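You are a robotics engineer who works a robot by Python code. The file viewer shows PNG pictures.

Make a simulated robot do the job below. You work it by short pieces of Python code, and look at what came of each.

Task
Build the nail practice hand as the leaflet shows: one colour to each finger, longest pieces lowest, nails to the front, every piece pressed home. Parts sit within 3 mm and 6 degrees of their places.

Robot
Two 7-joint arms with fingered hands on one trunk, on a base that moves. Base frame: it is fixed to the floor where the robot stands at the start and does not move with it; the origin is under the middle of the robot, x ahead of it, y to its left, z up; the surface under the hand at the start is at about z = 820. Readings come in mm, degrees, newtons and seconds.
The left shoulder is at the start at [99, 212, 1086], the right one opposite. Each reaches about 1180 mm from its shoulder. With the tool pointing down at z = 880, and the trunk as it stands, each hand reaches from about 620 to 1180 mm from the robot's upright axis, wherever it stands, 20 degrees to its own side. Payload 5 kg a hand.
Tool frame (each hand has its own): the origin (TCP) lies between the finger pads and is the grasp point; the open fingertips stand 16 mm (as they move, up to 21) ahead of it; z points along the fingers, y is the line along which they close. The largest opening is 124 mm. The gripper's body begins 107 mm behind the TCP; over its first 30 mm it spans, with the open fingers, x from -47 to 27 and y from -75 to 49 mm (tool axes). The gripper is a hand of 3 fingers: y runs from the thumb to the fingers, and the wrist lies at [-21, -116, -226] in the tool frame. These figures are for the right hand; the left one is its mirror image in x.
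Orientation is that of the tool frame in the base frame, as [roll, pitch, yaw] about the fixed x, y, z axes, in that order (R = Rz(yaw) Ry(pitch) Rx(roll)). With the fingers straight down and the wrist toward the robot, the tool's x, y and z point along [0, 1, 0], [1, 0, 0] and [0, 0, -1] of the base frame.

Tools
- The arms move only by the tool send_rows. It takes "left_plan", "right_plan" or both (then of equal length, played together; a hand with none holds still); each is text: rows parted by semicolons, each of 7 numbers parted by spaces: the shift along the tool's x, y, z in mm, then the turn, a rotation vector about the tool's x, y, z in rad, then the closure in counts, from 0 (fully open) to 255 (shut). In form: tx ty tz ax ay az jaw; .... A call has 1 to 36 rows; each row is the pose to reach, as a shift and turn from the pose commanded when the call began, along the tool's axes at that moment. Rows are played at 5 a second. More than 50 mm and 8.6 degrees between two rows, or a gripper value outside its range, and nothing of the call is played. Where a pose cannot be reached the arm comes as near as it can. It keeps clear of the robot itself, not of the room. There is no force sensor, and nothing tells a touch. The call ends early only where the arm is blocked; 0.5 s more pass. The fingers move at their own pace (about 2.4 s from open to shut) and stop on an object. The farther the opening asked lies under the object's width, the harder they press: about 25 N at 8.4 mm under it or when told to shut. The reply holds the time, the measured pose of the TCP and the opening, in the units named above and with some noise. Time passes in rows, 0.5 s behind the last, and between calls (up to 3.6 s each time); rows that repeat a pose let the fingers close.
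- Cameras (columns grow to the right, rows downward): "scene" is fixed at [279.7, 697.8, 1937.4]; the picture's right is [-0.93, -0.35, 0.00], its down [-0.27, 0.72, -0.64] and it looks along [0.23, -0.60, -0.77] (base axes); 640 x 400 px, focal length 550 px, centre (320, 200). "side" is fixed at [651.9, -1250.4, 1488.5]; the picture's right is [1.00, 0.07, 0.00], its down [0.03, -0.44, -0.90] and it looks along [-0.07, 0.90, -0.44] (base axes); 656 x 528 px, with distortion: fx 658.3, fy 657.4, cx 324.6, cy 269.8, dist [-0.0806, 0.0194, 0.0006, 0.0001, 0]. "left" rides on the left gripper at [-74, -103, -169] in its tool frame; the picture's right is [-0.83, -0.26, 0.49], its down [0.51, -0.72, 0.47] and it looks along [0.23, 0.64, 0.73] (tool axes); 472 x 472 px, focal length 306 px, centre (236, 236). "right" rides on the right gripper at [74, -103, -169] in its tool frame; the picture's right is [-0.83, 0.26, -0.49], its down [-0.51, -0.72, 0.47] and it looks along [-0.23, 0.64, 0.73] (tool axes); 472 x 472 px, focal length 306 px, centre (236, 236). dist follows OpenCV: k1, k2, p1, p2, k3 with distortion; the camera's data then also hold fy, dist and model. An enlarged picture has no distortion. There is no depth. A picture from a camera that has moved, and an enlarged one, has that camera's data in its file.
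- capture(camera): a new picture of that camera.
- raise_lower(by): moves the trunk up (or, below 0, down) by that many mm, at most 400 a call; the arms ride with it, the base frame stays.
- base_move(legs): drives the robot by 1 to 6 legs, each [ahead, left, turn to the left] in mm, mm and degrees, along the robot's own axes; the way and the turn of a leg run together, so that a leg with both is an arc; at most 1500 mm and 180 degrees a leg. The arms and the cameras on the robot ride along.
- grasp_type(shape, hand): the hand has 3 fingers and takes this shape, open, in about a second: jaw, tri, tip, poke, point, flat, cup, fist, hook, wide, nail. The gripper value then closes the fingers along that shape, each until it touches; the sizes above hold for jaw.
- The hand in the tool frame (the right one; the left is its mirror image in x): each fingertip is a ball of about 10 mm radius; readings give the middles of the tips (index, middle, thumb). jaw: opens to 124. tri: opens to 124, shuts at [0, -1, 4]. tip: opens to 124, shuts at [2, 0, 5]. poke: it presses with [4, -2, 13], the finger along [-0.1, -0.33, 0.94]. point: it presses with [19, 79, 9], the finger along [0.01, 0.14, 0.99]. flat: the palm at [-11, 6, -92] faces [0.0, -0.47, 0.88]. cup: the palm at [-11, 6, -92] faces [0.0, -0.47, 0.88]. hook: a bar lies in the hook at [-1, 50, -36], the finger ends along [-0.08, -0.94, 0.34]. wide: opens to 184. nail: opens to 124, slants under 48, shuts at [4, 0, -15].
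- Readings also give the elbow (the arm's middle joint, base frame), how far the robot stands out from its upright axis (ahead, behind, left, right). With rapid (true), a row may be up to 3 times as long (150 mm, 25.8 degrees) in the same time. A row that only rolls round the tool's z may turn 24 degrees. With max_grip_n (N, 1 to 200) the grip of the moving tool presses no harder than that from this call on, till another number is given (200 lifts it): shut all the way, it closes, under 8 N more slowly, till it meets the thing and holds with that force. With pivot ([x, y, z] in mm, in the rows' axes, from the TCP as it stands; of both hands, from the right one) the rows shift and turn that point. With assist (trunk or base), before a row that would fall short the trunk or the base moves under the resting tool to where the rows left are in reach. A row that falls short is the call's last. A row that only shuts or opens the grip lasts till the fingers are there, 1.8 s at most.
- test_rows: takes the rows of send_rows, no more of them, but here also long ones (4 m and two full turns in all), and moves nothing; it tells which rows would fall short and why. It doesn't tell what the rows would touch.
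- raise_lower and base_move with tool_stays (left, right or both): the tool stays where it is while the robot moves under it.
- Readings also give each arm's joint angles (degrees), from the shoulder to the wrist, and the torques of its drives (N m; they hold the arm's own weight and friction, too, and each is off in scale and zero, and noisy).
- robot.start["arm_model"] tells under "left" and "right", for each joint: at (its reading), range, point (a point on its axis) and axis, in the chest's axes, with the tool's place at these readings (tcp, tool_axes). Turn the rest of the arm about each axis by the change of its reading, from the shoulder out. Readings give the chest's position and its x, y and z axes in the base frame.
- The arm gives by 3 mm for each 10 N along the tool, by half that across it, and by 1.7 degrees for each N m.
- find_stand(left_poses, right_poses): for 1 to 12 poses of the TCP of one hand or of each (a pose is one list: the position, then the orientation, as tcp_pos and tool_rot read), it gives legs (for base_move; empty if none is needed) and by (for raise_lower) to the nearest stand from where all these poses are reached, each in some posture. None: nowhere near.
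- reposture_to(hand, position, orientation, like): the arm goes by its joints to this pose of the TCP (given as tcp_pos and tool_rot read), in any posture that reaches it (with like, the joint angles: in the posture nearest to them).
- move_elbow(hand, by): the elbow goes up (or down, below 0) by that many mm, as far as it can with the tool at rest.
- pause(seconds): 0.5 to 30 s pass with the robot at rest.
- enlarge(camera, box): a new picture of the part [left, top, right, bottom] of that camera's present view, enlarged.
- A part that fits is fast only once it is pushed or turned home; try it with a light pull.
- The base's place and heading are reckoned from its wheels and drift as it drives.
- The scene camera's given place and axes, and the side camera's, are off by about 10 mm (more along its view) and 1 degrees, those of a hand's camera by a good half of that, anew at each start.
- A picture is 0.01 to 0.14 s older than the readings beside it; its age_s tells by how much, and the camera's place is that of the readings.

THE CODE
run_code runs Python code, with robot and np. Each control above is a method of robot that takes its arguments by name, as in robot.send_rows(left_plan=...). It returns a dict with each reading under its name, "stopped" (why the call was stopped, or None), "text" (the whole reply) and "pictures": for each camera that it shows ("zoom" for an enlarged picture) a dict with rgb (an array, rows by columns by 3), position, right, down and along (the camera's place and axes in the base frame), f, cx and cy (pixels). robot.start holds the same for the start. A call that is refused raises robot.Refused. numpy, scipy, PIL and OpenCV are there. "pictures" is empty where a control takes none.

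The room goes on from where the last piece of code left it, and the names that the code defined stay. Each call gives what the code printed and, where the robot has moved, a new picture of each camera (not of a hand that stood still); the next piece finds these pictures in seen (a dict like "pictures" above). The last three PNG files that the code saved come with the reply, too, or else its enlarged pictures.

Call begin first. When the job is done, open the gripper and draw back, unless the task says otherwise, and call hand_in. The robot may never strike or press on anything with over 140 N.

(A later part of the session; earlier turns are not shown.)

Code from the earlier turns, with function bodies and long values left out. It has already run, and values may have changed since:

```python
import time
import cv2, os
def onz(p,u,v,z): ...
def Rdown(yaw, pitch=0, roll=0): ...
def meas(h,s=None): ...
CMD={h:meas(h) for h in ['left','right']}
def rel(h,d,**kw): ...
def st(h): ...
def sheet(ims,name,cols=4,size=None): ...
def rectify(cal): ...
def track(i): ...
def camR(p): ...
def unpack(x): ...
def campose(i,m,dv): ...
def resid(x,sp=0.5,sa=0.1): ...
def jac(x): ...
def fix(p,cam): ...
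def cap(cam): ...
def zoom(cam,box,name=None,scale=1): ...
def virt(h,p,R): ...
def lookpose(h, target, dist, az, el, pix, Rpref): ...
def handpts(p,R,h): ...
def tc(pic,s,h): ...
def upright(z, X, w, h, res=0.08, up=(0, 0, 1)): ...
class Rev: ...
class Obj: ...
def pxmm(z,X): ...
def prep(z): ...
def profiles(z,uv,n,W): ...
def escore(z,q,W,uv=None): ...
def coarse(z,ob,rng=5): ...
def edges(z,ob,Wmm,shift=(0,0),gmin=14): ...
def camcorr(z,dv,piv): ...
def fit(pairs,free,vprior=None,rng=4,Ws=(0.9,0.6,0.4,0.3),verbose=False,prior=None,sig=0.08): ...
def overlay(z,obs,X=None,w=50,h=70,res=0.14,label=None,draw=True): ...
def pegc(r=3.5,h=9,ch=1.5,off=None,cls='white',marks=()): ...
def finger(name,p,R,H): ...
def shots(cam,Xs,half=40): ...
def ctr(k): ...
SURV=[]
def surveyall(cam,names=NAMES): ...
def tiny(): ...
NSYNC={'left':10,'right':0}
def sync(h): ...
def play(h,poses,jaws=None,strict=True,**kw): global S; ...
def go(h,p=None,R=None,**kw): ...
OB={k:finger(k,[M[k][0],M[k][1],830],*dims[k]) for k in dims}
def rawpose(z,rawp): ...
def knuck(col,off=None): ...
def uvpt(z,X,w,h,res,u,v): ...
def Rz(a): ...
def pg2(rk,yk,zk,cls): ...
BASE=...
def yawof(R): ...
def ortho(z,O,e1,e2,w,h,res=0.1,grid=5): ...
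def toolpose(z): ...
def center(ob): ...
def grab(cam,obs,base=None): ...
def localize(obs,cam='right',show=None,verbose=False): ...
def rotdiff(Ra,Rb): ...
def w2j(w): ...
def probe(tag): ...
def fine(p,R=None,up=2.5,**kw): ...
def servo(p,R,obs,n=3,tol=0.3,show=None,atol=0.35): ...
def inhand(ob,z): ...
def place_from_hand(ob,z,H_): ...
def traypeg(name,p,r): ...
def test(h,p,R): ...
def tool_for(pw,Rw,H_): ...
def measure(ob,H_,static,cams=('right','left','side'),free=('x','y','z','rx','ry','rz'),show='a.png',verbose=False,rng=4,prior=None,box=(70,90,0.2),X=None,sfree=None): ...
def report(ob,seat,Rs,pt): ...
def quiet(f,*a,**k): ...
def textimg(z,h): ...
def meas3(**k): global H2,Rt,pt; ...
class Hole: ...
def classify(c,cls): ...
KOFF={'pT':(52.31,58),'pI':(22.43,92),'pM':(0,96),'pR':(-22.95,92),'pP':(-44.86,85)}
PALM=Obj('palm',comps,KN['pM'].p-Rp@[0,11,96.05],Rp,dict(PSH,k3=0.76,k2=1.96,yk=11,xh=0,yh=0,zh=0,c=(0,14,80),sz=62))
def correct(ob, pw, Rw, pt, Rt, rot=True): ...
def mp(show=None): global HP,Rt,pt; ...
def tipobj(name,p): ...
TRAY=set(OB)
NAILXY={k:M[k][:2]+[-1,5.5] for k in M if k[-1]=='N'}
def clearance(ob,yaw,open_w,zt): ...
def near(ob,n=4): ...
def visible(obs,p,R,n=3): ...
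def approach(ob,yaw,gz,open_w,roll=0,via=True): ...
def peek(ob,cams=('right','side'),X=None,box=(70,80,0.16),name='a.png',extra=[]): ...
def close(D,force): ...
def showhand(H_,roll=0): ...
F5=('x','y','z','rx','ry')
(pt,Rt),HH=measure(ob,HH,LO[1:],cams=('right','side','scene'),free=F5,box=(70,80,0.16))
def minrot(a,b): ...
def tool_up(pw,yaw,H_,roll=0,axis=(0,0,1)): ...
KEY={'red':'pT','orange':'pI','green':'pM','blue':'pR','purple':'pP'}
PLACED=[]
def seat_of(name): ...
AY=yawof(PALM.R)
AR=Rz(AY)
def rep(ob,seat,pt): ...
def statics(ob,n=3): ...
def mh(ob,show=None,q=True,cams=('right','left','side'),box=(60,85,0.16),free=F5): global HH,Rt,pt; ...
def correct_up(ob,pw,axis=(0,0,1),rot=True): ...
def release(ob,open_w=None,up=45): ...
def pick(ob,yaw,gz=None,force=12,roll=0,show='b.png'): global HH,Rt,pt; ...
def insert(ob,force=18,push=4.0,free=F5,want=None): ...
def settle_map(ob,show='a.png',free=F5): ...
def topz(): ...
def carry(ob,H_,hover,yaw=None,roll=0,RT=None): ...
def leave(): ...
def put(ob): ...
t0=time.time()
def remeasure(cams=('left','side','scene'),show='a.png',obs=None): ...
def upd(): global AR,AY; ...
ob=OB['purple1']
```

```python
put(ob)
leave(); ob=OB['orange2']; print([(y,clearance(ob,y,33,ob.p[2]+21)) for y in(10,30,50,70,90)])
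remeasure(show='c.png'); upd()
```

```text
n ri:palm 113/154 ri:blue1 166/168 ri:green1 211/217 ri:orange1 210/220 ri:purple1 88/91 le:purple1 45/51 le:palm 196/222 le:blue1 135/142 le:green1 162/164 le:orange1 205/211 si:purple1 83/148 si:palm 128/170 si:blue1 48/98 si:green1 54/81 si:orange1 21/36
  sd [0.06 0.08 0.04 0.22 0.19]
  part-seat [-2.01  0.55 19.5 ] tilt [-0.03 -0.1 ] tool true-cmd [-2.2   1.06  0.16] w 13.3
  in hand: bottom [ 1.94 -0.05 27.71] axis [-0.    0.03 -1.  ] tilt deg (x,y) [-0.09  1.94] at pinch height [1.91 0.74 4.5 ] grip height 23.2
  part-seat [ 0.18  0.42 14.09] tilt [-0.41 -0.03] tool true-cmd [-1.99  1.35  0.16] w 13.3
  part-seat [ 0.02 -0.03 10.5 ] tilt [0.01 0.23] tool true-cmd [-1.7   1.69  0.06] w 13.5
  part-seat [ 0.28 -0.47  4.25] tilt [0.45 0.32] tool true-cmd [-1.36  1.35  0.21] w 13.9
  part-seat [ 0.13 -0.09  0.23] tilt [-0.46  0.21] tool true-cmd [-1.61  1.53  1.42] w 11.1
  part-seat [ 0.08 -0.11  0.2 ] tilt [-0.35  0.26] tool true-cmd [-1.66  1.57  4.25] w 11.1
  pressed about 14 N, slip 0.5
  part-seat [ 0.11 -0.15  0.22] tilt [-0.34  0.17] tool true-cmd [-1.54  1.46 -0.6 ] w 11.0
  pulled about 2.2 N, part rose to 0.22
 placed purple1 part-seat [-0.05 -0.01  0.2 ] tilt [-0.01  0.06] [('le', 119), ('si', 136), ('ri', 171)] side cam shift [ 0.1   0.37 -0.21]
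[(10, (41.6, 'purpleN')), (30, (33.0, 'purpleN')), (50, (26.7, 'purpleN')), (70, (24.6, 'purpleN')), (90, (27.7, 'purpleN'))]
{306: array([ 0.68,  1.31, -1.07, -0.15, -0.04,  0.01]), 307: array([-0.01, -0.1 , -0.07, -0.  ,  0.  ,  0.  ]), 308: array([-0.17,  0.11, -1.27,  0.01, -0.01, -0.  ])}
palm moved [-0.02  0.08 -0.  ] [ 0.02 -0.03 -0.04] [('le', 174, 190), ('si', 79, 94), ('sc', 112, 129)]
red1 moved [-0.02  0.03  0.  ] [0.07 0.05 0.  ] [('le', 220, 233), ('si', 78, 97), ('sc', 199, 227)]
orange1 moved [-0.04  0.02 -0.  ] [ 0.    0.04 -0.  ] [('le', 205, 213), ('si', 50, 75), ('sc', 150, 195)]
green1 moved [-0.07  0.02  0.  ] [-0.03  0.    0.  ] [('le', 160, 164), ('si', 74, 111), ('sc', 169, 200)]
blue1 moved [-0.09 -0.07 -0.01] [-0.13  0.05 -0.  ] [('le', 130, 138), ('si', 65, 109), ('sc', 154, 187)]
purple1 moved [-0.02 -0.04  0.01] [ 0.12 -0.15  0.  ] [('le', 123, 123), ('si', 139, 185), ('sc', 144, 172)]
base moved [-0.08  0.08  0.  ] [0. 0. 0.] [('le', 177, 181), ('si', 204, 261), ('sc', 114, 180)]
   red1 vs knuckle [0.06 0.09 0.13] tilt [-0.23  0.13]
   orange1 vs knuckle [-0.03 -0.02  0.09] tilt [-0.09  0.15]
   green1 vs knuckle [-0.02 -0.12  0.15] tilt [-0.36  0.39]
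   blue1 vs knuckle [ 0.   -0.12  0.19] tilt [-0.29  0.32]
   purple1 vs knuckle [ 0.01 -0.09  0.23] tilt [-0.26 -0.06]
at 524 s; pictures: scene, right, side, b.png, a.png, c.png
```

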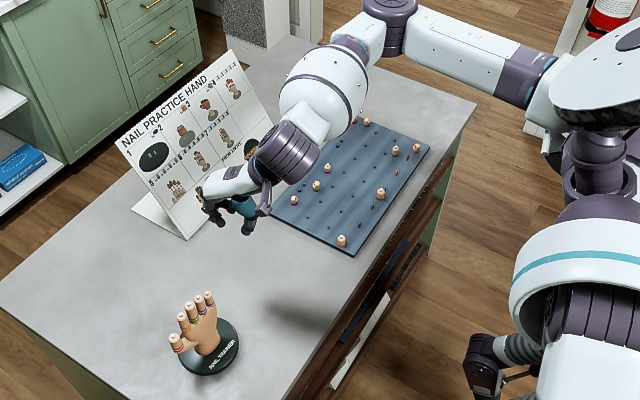

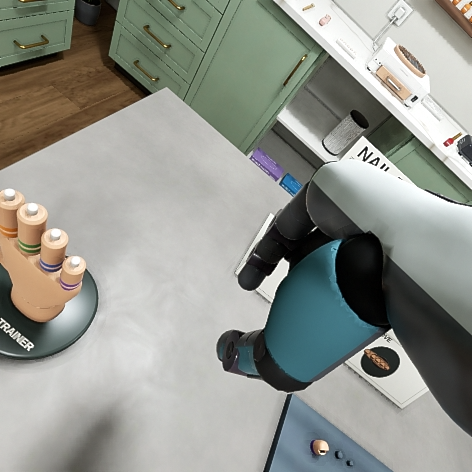

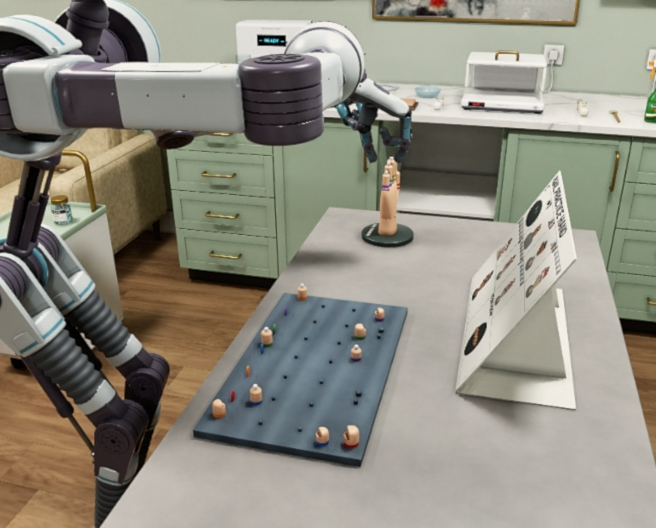

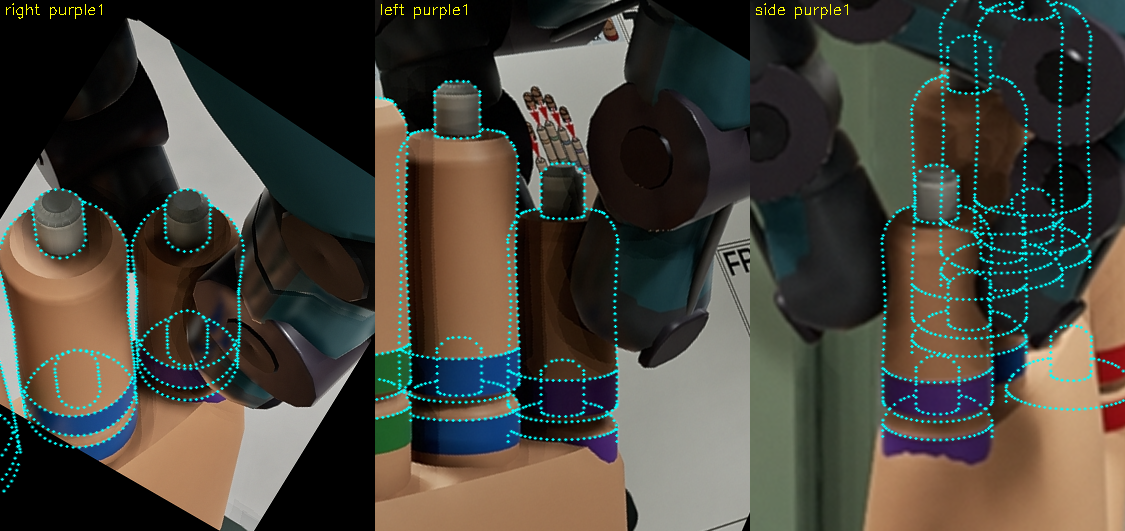

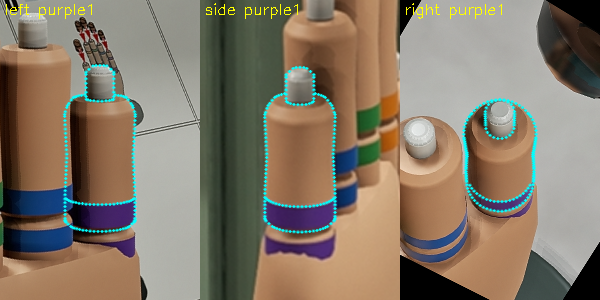

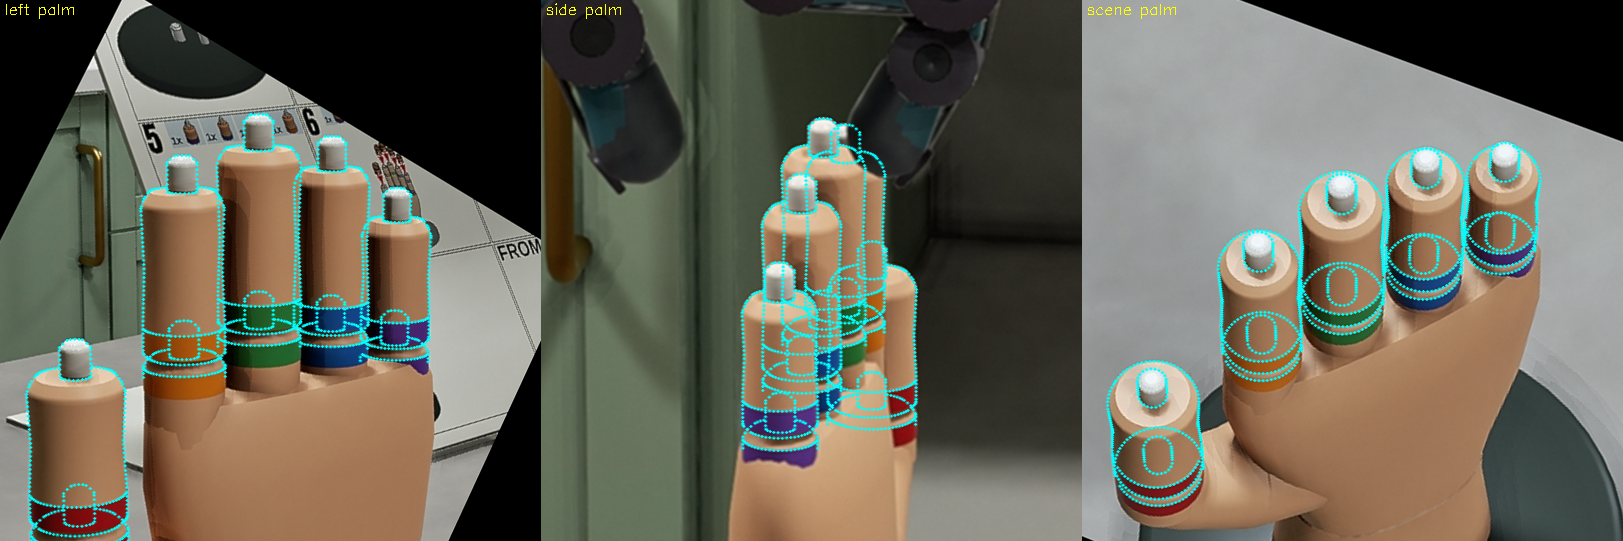

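```python
S=robot.raise_lower(by=75); print(S['chest position'],S['trunk travel left (down, up)'],S['stopped'])
for h in('left','right'): CMD[h]=meas(h); NSYNC[h]=1
LOBS=lookpose('left',np.array([693,280,1030.]),410,126,10,(370,190),Rdown(-45,-28,0))
go('left',*LOBS,step=20,hold=2); st('left')
go('right',[700,150,1150],Rdown(-5)); go('right',[690,200,1160],Rdown(-10),hold=2); st('right')
z=zoom('side',[180,270,420,480]); g=cv2.GaussianBlur(z['rgb'].astype(np.float32).max(2),(0,0),1); bg=cv2.medianBlur(z['rgb'].max(2),31).astype(np.float32)
n,lab,stt,cen=cv2.connectedComponentsWithStats((g<bg*0.45).astype(np.uint8))
TPEG=[]; im=z['rgb'].copy()
for i in range(1,n):
    if 15<stt[i,4]<160 and stt[i,2]<18:
        X=onz(z,*cen[i],837.5); q=Rz(10.75)@(X-[566,-280,0])
        if abs(q[0])<125 and abs(q[1])<222: TPEG.append(X[:2]); cv2.circle(im,tuple(int(a) for a in cen[i]),9,(0,255,255),1)
print(np.array(TPEG).round().tolist()); sheet([im],'a.png',1,1000)
```

```text
[0.1, 0.8, 1368.7] [-548.0, 15.0] None
left at [ 643.1  527.  1057.5] [136.9, 1.8, 47.2] err [0.58 0.62 1.38] [ 0.21 -0.12  0.03] w 0.0 tips [[-7.5, -6.0, -69.4], [14.4, -8.9, -70.0], [-26.7, 20.1, -23.4]] q [19.0, 38.9, 25.4, 87.0, 103.7, -72.0, -62.0] chest [-2.9, -0.2, 1369.6]
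right at [ 690.5  200.1 1160. ] [179.9, 0.2, 80.1] err [0.33 0.07 0.  ] [-0.14 -0.04  0.07] w 35.0 tips [[1.3, 27.0, 5.5], [-12.2, -5.3, -56.8], [-0.1, -27.4, 3.5]] q [91.0, 6.0, -76.7, 92.0, 42.7, -102.4, 85.3] chest [-2.5, -0.2, 1370.1]
[[502.0, -88.0], [558.0, -117.0], [620.0, -129.0], [663.0, -166.0], [547.0, -178.0], [608.0, -189.0], [673.0, -205.0], [473.0, -222.0], [669.0, -226.0], [536.0, -239.0], [597.0, -250.0], [452.0, -266.0], [466.0, -267.0], [524.0, -300.0], [623.0, -305.0], [586.0, -311.0], [445.0, -360.0], [513.0, -360.0], [574.0, -372.0], [636.0, -401.0], [501.0, -421.0], [433.0, -430.0], [632.0, -423.0], [563.0, -433.0], [489.0, -482.0], [551.0, -494.0]]
at 530 s; pictures: scene, right, left, side, a.png
```

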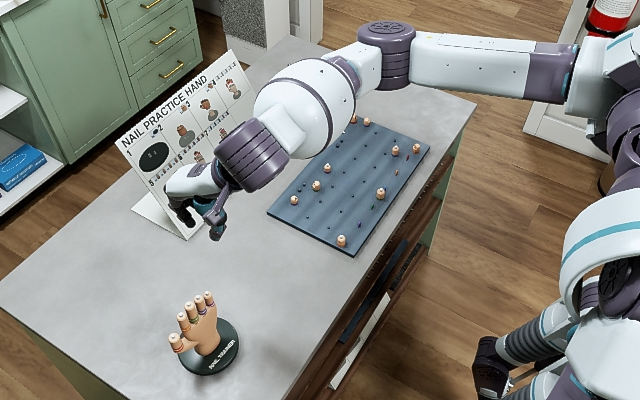

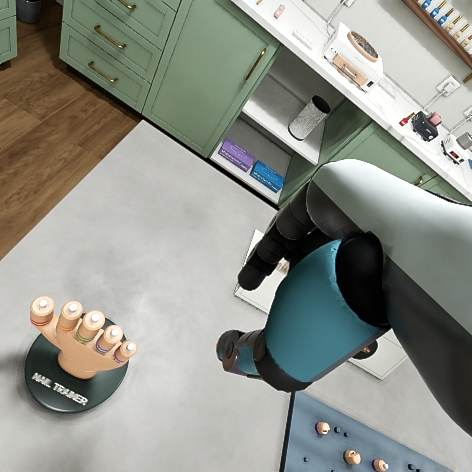

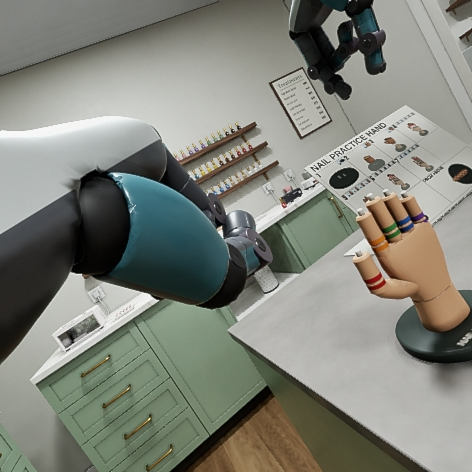

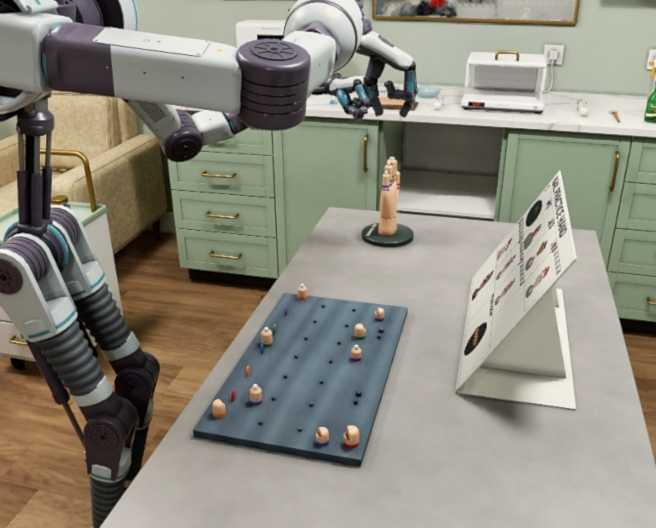

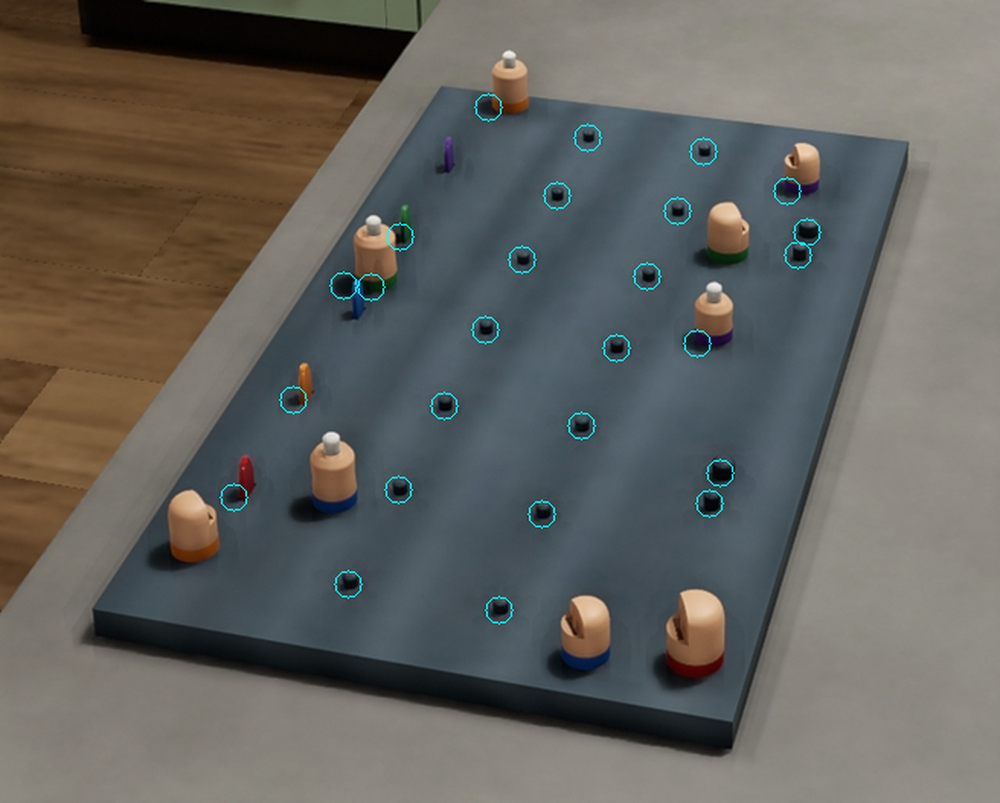

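```python
TPEG=[q for q in TPEG if min([np.linalg.norm(q-OB[k].p[:2]) for k in TRAY]+[np.linalg.norm(q-v) for v in NAILXY.values()])>19]; print(len(TPEG))
def clearance(ob,yaw,open_w,zt,roll=0):
    R=Rdown(yaw,0,roll); c=ob.p[:2]; out=[]
    items=[(k,OB[k].p[:2],OB[k].sh['R'],OB[k].p[2]+OB[k].sh['H']+(8 if k[-1] in '12' else 3)) for k in TRAY if k!=ob.name]+[(k,v,5,855) for k,v in NAILXY.items() if k!=ob.name]+[('peg',q,4,844) for q in TPEG]
    for k,xy,r_,top in items:
        for sg in(1,-1):
            for y_,z_,rr in [(open_w/2+10,4,11.5),(open_w/2+20,-20,14),(open_w/2+30,-45,16)]:
                o3=R@[0,sg*y_,z_]
                if zt+o3[2]-rr<top: out.append((round(float(np.linalg.norm(c+o3[:2]-xy)-r_-rr),1),k))
        for y_ in(0,15,30):
            o3=R@[-14,y_,-35]
            if zt+o3[2]-12<top: out.append((round(float(np.linalg.norm(c+o3[:2]-xy)-r_-12),1),k))
    return min(out) if out else (99,'')
for k in ['orange2','green2','blue2','purple2']: print(k,[(y,clearance(OB[k],y,2*OB[k].sh['R']+14,OB[k].p[2]+OB[k].sh['H']-3)[0]) for y in(-14,0,15,30,50,70,90,110)])
ob=OB['orange2']; pick(ob,10,gz=17,show='c.png')
quiet(remeasure,show=None); upd(); print(AY,BASE.p)
put(ob)
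```

```text
18
orange2 [(-14, 19.8), (0, 25.0), (15, 31.6), (30, 32.9), (50, 26.6), (70, 24.5), (90, 27.6), (110, 21.9)]
green2 [(-14, 18.0), (0, 13.5), (15, 8.3), (30, 2.7), (50, -5.0), (70, -11.2), (90, -8.3), (110, -0.9)]
blue2 [(-14, -2.9), (0, -9.3), (15, -14.5), (30, -7.7), (50, 1.3), (70, 9.8), (90, 16.7), (110, 15.3)]
purple2 [(-14, 12.3), (0, 7.6), (15, 5.0), (30, 6.3), (50, 12.6), (70, 14.8), (90, 12.3), (110, 17.1)]
 servo err [-0.11  0.95 -0.7 ] [ 0.05 -0.    0.2 ]
 servo err [-0.33 -0.38 -0.04] [-0.12 -0.01 -0.28]
 servo err [-0.31 -0.35 -0.11] [-0.11 -0.01 -0.28]
 closed w 17.5 [[2.2, 16.7, 5.1], [-13.7, -3.1, -70.7], [0.0, -17.5, 2.7]]
  n ri:orange2 124/132 si:orange2 121/178 sc:orange2 105/126
  sd [0.55 0.63 0.66 0.21 0.14]
  in hand: bottom [ 0.86  1.12 21.41] axis [ 0.    0.02 -1.  ] tilt deg (x,y) [0.21 1.4 ] at pinch height [0.92 1.53 4.5 ] grip height 16.9
 w 17.6
-14.967568841363821 [692.61 273.72 835.72]
  n ri:palm 98/113 ri:orange1 158/160 ri:green1 49/50 ri:blue1 46/46 ri:orange2 88/92 le:orange2 63/70 le:palm 170/181 le:orange1 193/203 le:green1 150/152 le:blue1 130/132 si:orange2 95/144 si:palm 75/90 si:orange1 59/95 si:green1 91/109 si:blue1 90/116
  sd [0.07 0.09 0.04 0.24 0.21]
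  part-seat [-1.74  1.   20.09] tilt [ 0.93 -0.16] tool true-cmd [-1.89  1.18  0.58] w 17.1
  in hand: bottom [ 1.14  1.42 21.86] axis [ 0.    0.04 -1.  ] tilt deg (x,y) [0.05 2.3 ] at pinch height [1.15 2.12 4.5 ] grip height 17.4
  part-seat [-0.31 -0.16 13.75] tilt [-0.21 -0.04] tool true-cmd [-2.16  1.01  0.39] w 16.6
  part-seat [ 0.29  0.45 10.88] tilt [ 0.03 -0.05] tool true-cmd [-1.69  1.37  0.82] w 16.6
  part-seat [-0.35 -0.11  4.07] tilt [-0.05 -0.11] tool true-cmd [-2.25  1.17  0.87] w 16.6
  part-seat [-0.07  0.03  0.17] tilt [-0.16  0.04] tool true-cmd [-2.1   1.15  1.97] w 14.3
  part-seat [-0.11  0.01  0.11] tilt [-0.12  0.06] tool true-cmd [-2.32  1.39  4.54] w 15.6
  pressed about 12 N, slip 0.9
  part-seat [-0.16 -0.01  0.24] tilt [-0.44  0.11] tool true-cmd [-1.45  1.08 -0.37] w 16.1
  pulled about 4.0 N, part rose to 0.24
 placed orange2 part-seat [-0.16  0.    0.18] tilt [-0.15 -0.04] [('le', 147), ('si', 122), ('ri', 160)] side cam shift [ 0.21  0.26 -0.22]
at 571 s; pictures: scene, right, side, c.png, b.png, a.png
```

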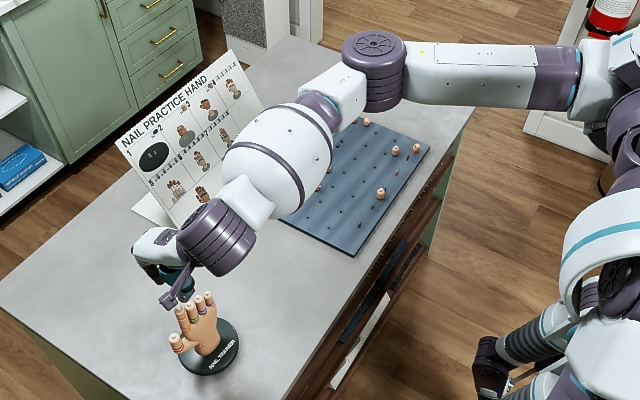

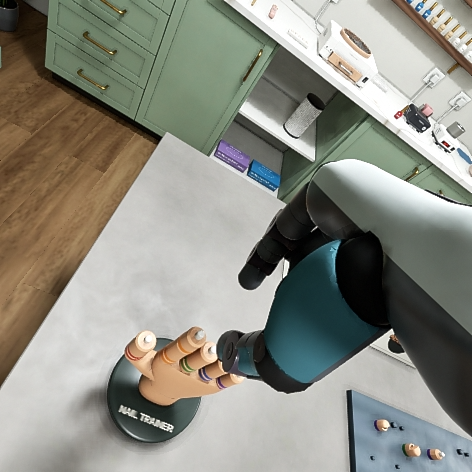

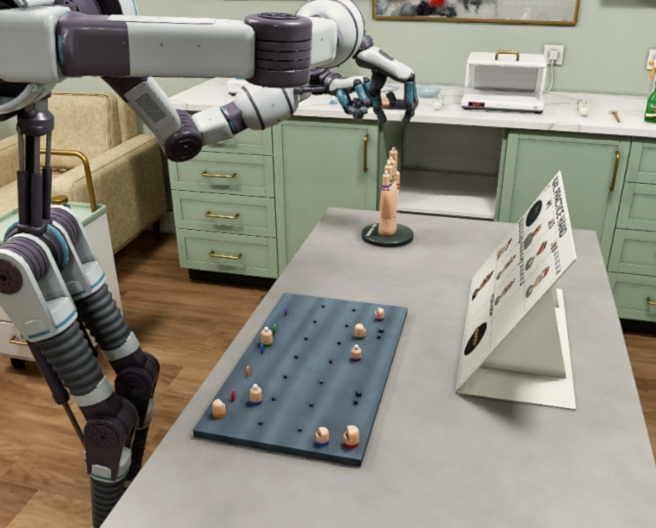

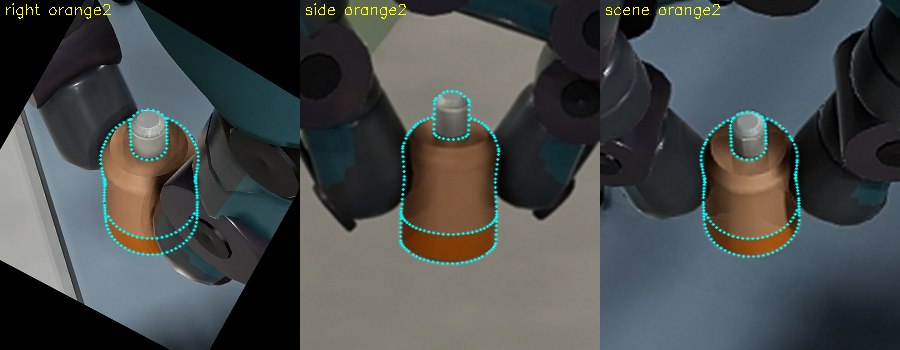

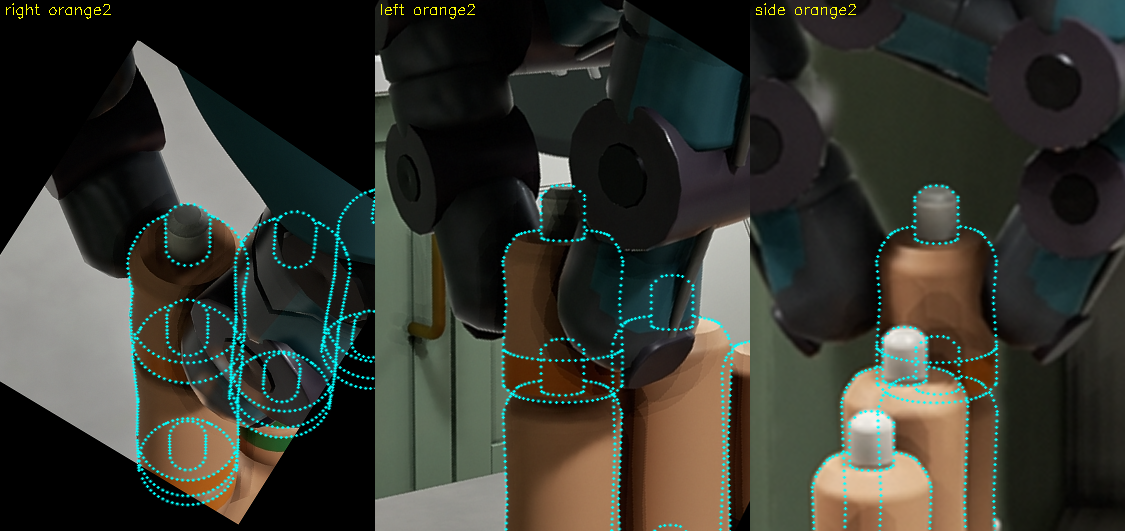

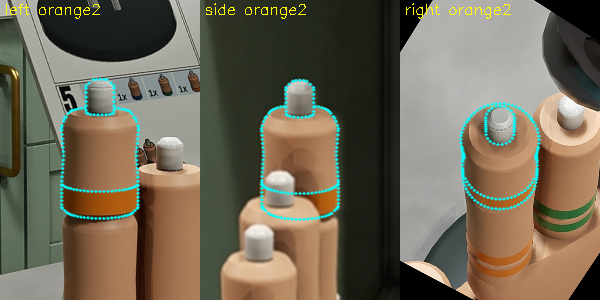

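```python
leave(); ob=OB['green2']; pick(ob,-12,gz=20,show='c.png'); st('right')
quiet(remeasure,show=None); upd(); print(AY,BASE.p)
put(ob)
```

```text
servo err [ 0.78  0.39 -0.61] [-0.15 -0.12  0.18]
 servo err [-0.37 -0.16 -0.43] [ 0.47  0.06 -0.27]
 servo err [ 0.71  0.23 -0.65] [ 0.44  0.01 -0.25]
 servo err [-0.68 -0.16  0.07] [ 0.49  0.07 -0.27]
 closed w 19.1 [[3.3, 16.9, 3.9], [-11.5, -3.1, -71.7], [-0.9, -17.5, 2.8]]
  n ri:purple3 96/98 ri:green2 143/146 si:green2 140/195 si:purple3 75/91 sc:green2 130/173 sc:purple3 76/83
  sd [0.11 0.1  0.07 0.2  0.14]
  in hand: bottom [ 1.37  1.53 24.71] axis [-0.02  0.03 -1.  ] tilt deg (x,y) [-1.04  1.93] at pinch height [1.   2.22 4.5 ] grip height 20.2
 w 18.9
right at [ 466.1 -259.1  910.3] [179.9, 0.4, 78.2] err [-0.54  0.29  0.62] [-0.28  0.07  0.05] w 18.9 tips [[3.3, 17.9, 4.0], [-11.5, -3.1, -71.7], [-0.9, -17.5, 2.8]] q [73.6, 69.5, -98.9, 136.9, 19.3, -74.7, 94.7] chest [-2.8, 0.0, 1368.8]
-14.550436114908146 [692.63 273.62 835.72]
  n ri:palm 86/112 ri:green1 97/97 ri:orange2 149/152 ri:orange1 115/117 ri:green2 91/92 le:green2 85/94 le:palm 171/183 le:green1 132/134 le:orange2 149/165 le:orange1 156/161 si:green2 90/148 si:palm 78/90 si:green1 90/117 si:orange2 52/86 si:orange1 38/70
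  sd [0.08 0.08 0.04 0.2  0.19]
  part-seat [-1.44  0.57 20.78] tilt [-0.11  0.49] tool true-cmd [-1.49  0.69 -0.12] w 19.2
  in hand: bottom [ 1.64  1.71 23.9 ] axis [-0.01  0.03 -1.  ] tilt deg (x,y) [-0.62  1.95] at pinch height [1.43 2.37 4.5 ] grip height 19.4
  part-seat [-0.05 -1.46 13.83] tilt [1.41 0.46] tool true-cmd [-1.8  -0.2  -0.11] w 18.6
  part-seat [ 0.1   0.48 10.8 ] tilt [-0.12 -0.01] tool true-cmd [-1.57  0.2   0.08] w 18.6
  part-seat [-0.22  0.19  4.19] tilt [-0.47  0.01] tool true-cmd [-1.93  0.18  0.49] w 18.7
  part-seat [-0.04 -0.05  0.03] tilt [-0.5   0.28] tool true-cmd [-1.9   0.08  1.38] w 16.8
  part-seat [ 0.09 -0.11  0.07] tilt [-0.39  0.1 ] tool true-cmd [-1.94  0.04  4.4 ] w 16.8
  pressed about 14 N, slip 0.2
  part-seat [ 0.15 -0.1   0.11] tilt [-0.23  0.09] tool true-cmd [-1.69  0.04 -0.62] w 16.6
  pulled about 2.3 N, part rose to 0.11
 placed green2 part-seat [ 0.07 -0.06  0.08] tilt [-0.06  0.02] [('le', 133), ('si', 138), ('ri', 162)] side cam shift [ 0.21  0.47 -0.31]
at 618 s; pictures: scene, right, side, c.png, b.png, a.png
```

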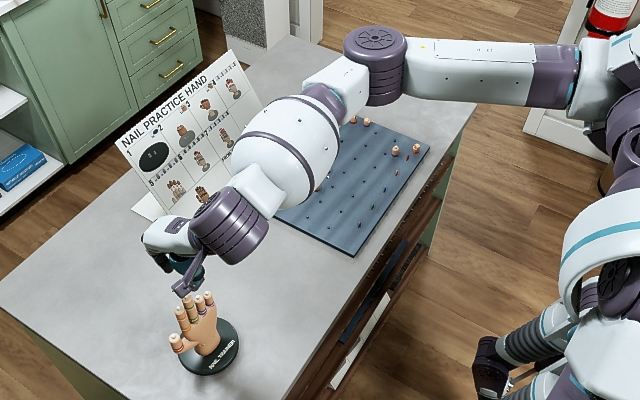

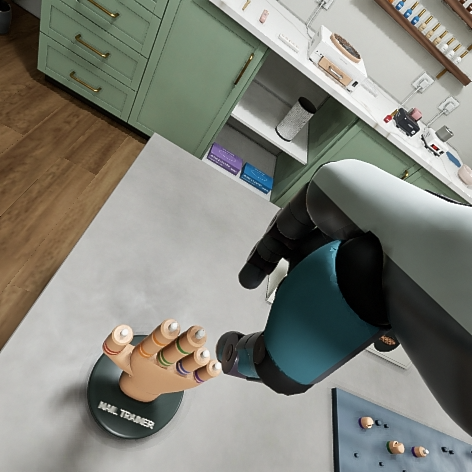

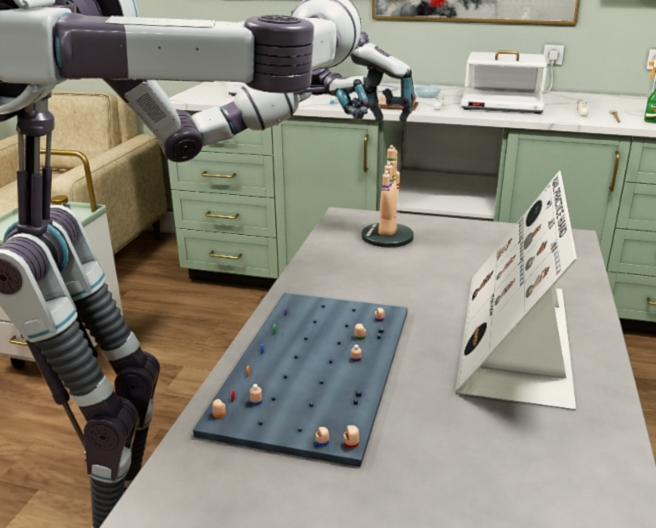

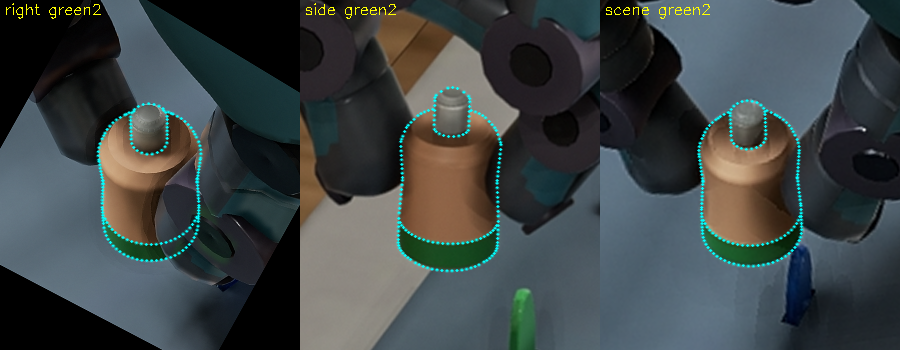

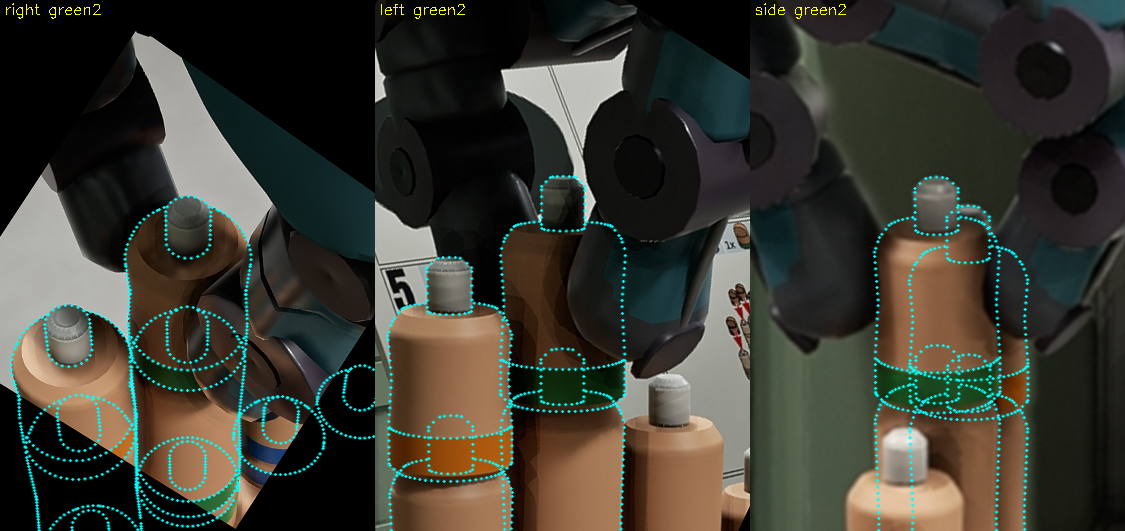

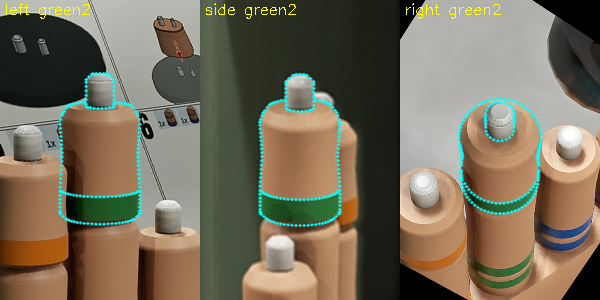

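```python
leave(); ob=OB['blue2']; pick(ob,88,gz=18,show='c.png'); st('right')
quiet(remeasure,show=None); upd(); print(AY,BASE.p)
put(ob); os.remove('b.png')
```

```text
servo err [-0.36  0.68 -0.66] [ 0.01 -0.08  0.14]
 servo err [-0.02 -0.54  0.2 ] [ 0.01  0.13 -0.08]
 servo err [-0.08 -0.54 -0.03] [ 0.    0.15 -0.09]
 servo err [-0.22  0.54 -0.42] [-0.08 -0.02 -0.12]
 closed w 16.0 [[3.7, 15.1, 5.1], [-13.2, -3.0, -70.0], [-0.1, -17.7, 2.9]]
  n ri:orange3 80/80 ri:blue2 116/120 si:blue2 48/53 si:orange3 106/108 sc:blue2 0/0 sc:orange3 87/91
  sd [0.08 0.18 0.18 0.31 0.22]
  in hand: bottom [ 2.24  0.03 22.26] axis [-0.01 -0.   -1.  ] tilt deg (x,y) [-0.37 -0.26] at pinch height [ 2.12 -0.05  4.5 ] grip height 17.8
 w 15.0
right at [ 475.5 -428.8  907.1] [179.9, 0.1, 178.1] err [-0.08  0.24 -1.86] [ 0.09 -0.03 -0.01] w 15.0 tips [[3.7, 15.1, 5.1], [-13.0, -2.8, -71.3], [-0.1, -17.7, 2.9]] q [73.3, 81.4, -88.9, 103.6, 120.5, -55.4, -84.5] chest [-1.4, 0.4, 1370.5]
-14.377412805310945 [692.65 273.66 835.72]
  n ri:palm 86/111 ri:blue1 83/83 ri:green1 87/105 ri:green2 172/174 ri:blue2 86/88 le:blue2 55/59 le:palm 166/181 le:blue1 112/122 le:green1 90/93 le:green2 136/145 si:blue2 91/142 si:palm 77/89 si:blue1 77/115 si:green1 40/52 si:green2 37/81
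  sd [0.06 0.08 0.04 0.24 0.18]
  part-seat [-2.85 -0.14 18.62] tilt [ 1.67 -0.01] tool true-cmd [-2.42  0.67 -0.49] w 14.4
  in hand: bottom [ 1.89 -0.11 23.07] axis [-0.01  0.03 -1.  ] tilt deg (x,y) [-0.33  1.5 ] at pinch height [1.79 0.38 4.5 ] grip height 18.6
  part-seat [ 0.09 -0.32 14.18] tilt [0.14 0.31] tool true-cmd [-2.34  0.45 -0.3 ] w 14.4
  part-seat [-0.09 -0.4  10.31] tilt [0.2  0.37] tool true-cmd [-2.52  0.12 -0.45] w 14.4
  part-seat [-0.14 -0.03  3.85] tilt [0.24 0.17] tool true-cmd [-2.65  0.24 -0.51] w 14.4
  part-seat [ 0.11  0.49 -0.04] tilt [0.25 0.13] tool true-cmd [-2.65 -0.04  0.34] w 12.6
  part-seat [0.16 0.04 0.07] tilt [-0.19  0.13] tool true-cmd [-2.99 -0.52  3.38] w 14.0
  pressed about 13 N, slip 0.6
  part-seat [-0.07 -0.02  0.16] tilt [-0.17 -0.03] tool true-cmd [-3.02 -1.08 -0.76] w 13.3
  part-seat [-0.05 -0.02  0.16] tilt [-0.15 -0.09] tool true-cmd [-2.83 -1.33 -2.1 ] w 13.3
  pulled about 5.3 N, part rose to 0.16
 placed blue2 part-seat [-0.14  0.1   0.09] tilt [ 0.01 -0.02] [('le', 108), ('si', 131), ('ri', 146)] side cam shift [ 0.16  0.14 -0.08]
at 668 s; pictures: scene, right, side, c.png, a.png
```

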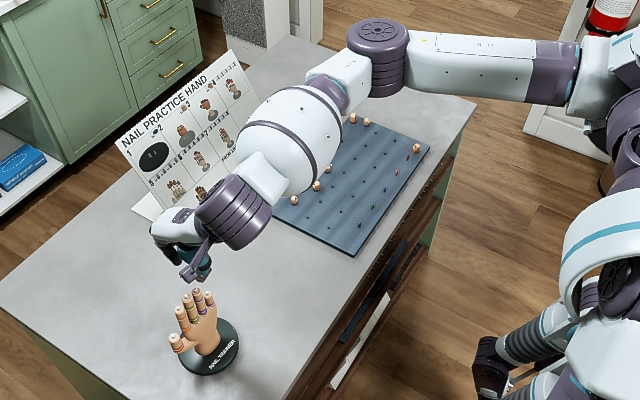

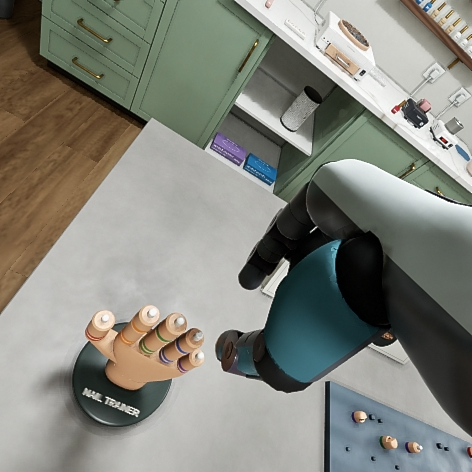

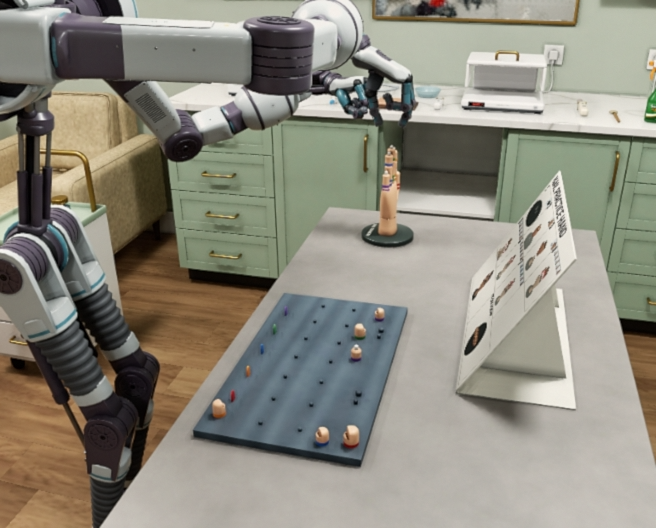

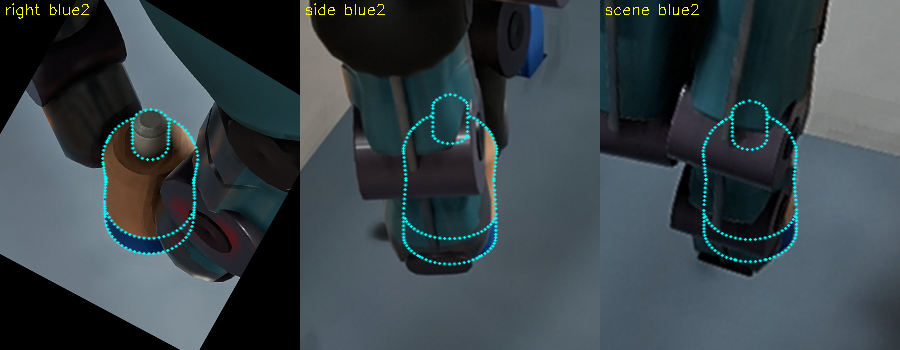

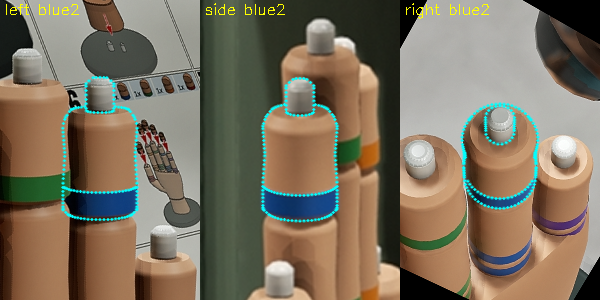

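```python
leave(); ob=OB['purple2']; pick(ob,-14,gz=14.2,show='c.png'); st('right')
quiet(remeasure,show=None); upd(); print(AY,BASE.p)
put(ob); os.remove('b.png')
```

```text
servo err [ 1.62  0.66 -0.85] [-0.06  0.04 -0.05]
 servo err [-0.61 -0.13 -0.18] [-0.15  0.02 -0.08]
 servo err [0.31 0.36 0.51] [-0.12  0.09 -0.09]
 servo err [0.38 0.   0.13] [-0.12  0.09 -0.09]
 closed w 15.1 [[3.8, 15.6, 5.1], [-13.9, -3.5, -70.0], [-0.3, -18.4, 3.1]]
  n ri:green3 82/84 ri:purple3 85/85 ri:purple2 117/119 si:purple2 118/162 si:green3 38/52 si:purple3 41/52 sc:purple2 90/129 sc:green3 72/79 sc:purple3 70/82
  sd [0.07 0.08 0.06 0.23 0.19]
  in hand: bottom [ 1.47 -0.49 18.46] axis [ 0.    0.02 -1.  ] tilt deg (x,y) [0.06 1.14] at pinch height [ 1.49 -0.22  4.5 ] grip height 14.0
 w 15.1
right at [ 628.8 -297.2  905. ] [179.9, -0.1, 76.0] err [-0.52 -0.26 -0.19] [ 0.12 -0.15  0.05] w 15.1 tips [[3.8, 15.6, 5.1], [-13.2, -2.9, -71.8], [-0.3, -18.4, 3.1]] q [77.8, 62.7, -93.2, 115.6, 31.3, -65.1, 84.1] chest [-1.4, -0.3, 1368.6]
-14.966215321352024 [692.57 273.92 835.72]
  n ri:palm 96/116 ri:purple1 123/124 ri:blue1 101/106 ri:blue2 150/153 ri:purple2 66/69 le:purple2 21/31 le:palm 166/181 le:purple1 108/117 le:blue1 85/86 le:blue2 119/123 si:purple2 79/141 si:palm 82/96 si:purple1 133/182 si:blue1 33/58 si:blue2 21/43
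  sd [0.07 0.09 0.04 0.31 0.3 ]
  part-seat [-2.09 -0.23 19.28] tilt [-0.56  0.09] tool true-cmd [-2.35  0.46 -0.12] w 15.1
  in hand: bottom [ 1.63 -0.27 18.89] axis [-0.    0.01 -1.  ] tilt deg (x,y) [-0.02  0.77] at pinch height [ 1.63 -0.08  4.5 ] grip height 14.4
  part-seat [ 0.22  0.37 14.38] tilt [0.11 0.17] tool true-cmd [-1.91  0.71  0.13] w 15.1
  part-seat [ 0.45 -0.88 10.91] tilt [1.86 0.14] tool true-cmd [-1.33  0.06  0.15] w 16.5
  part-seat [-0.28  0.08 10.11] tilt [0.03 0.22] tool true-cmd [-1.53  0.31 -0.13] w 16.5
  part-seat [-0.21  0.37  4.12] tilt [-0.36 -0.05] tool true-cmd [-1.67  0.33 -0.11] w 16.6
  part-seat [-0.05  0.46 -0.13] tilt [-0.06 -0.06] tool true-cmd [-1.57  0.43  0.75] w 15.1
  part-seat [ 0.05  0.11 -0.01] tilt [-0.15 -0.07] tool true-cmd [-1.76  0.17  3.75] w 15.2
  pressed about 13 N, slip 0.7
  part-seat [-0.03  0.01  0.05] tilt [ 0.26 -0.24] tool true-cmd [-1.76 -0.06 -0.72] w 15.0
  part-seat [-0.05  0.01  0.14] tilt [-0.11 -0.11] tool true-cmd [-1.77 -0.11 -1.94] w 15.0
  pulled about 6.0 N, part rose to 0.14
 placed purple2 part-seat [0.03 0.08 0.05] tilt [ 0.02 -0.16] [('le', 103), ('si', 136), ('ri', 132)] side cam shift [ 0.27 -0.54  0.16]
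at 714 s; pictures: scene, right, side, c.png, a.png
```

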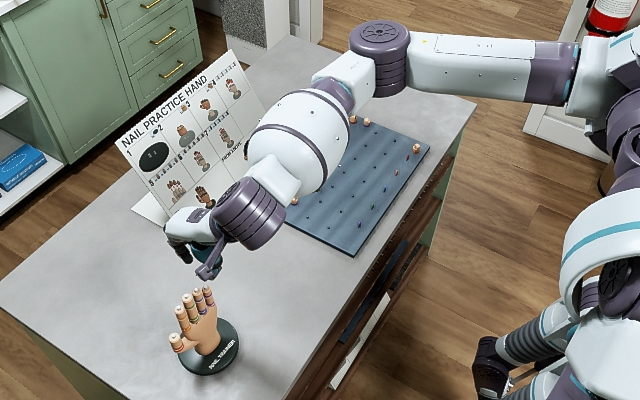

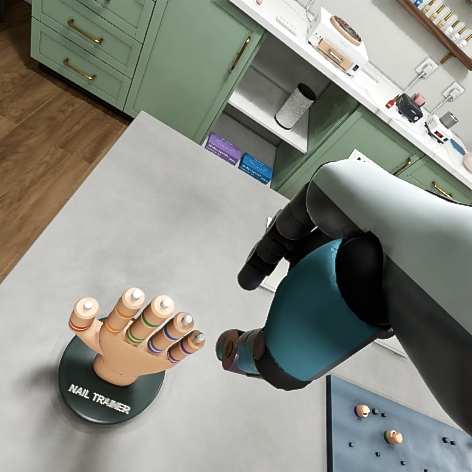

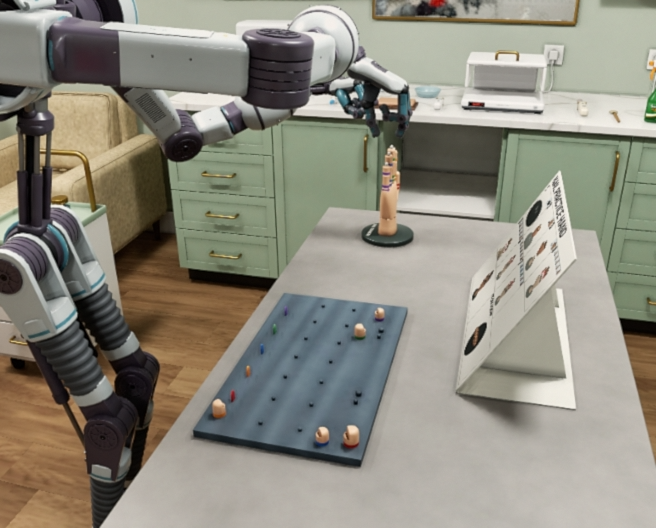

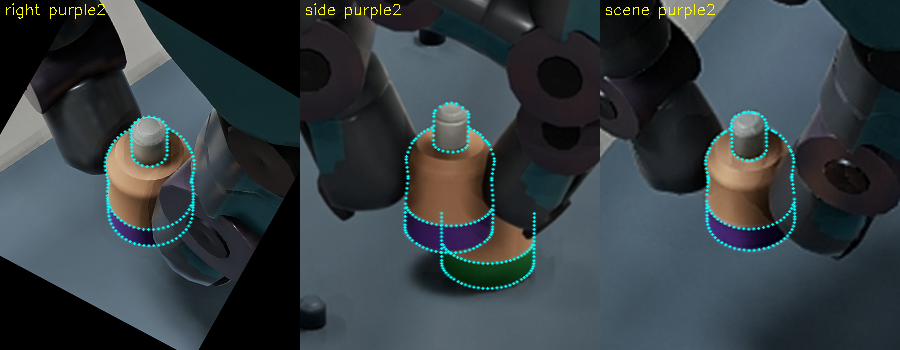

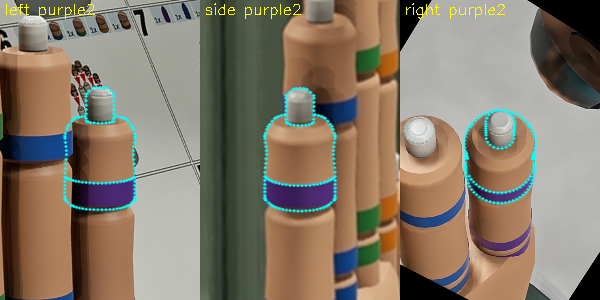

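```python
leave()
TIPS=['red3','blue3','orange3','green3','purple3']
TV={k:[d[k] for d in SURV if k in d] for k in TIPS}
for k in TIPS: OB[k].sh['sz']=20
def tipshots(ks,extra=[]):
    ps=grab('right',[OB[k] for k in ks]+extra); fit(ps,{},{ps[0][0]['view']:(0.7,0.07)},rng=3)
    for z,o_ in ps:
        if o_.name in TV: TV[o_.name].append(z)
go('right',[640,-200,1020],Rdown(0)); go('right',[690,-260,915],Rdown(0,0,0),hold=3); tipshots(['green3','purple3'])
go('right',[690,-330,980]); go('right',[650,-580,950],Rdown(10)); go('right',[640,-585,905],hold=3); tipshots(['red3','blue3'])
go('right',[600,-560,960]); go('right',[500,-525,930],Rdown(10),hold=3); tipshots(['orange3']); st('right')
ims=[overlay(TV[k][-1],[],OB[k].p+[0,0,13],32,36,0.09,label=k) for k in TIPS]+[overlay(SURV[0][k],[],OB[k].p+[0,0,13],32,36,0.09,label=k) for k in TIPS]
sheet(ims,'a.png',5)
for k in TIPS: d=TV[k][-1]['position']-OB[k].p; d2=SURV[0][k]['position']-OB[k].p; print(k,'az,el',np.degrees([np.arctan2(d[1],d[0]),np.arcsin(d[2]/np.linalg.norm(d))]),np.degrees([np.arctan2(d2[1],d2[0]),np.arcsin(d2[2]/np.linalg.norm(d2))]))
```

```text
right at [ 500.  -524.3  929.3] [-179.9, -0.3, 100.2] err [ 0.    0.62 -0.62] [0.24 0.13 0.18] w 33.2 tips [[1.2, 27.1, 4.9], [-11.2, -3.8, -57.2], [-0.2, -28.1, 3.9]] q [76.9, 94.2, -95.2, 115.1, 61.7, -28.0, 25.7] chest [-2.5, 0.3, 1367.8]
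red3 az,el [-176.74   67.2 ] [98.26 13.39]
blue3 az,el [-174.48   75.88] [94.84 13.48]
orange3 az,el [-176.45   81.99] [80.68 14.45]
green3 az,el [135.88  75.35] [104.74  21.81]
purple3 az,el [-167.11   71.42] [112.81  24.5 ]
at 730 s; pictures: scene, right, side, a.png
```

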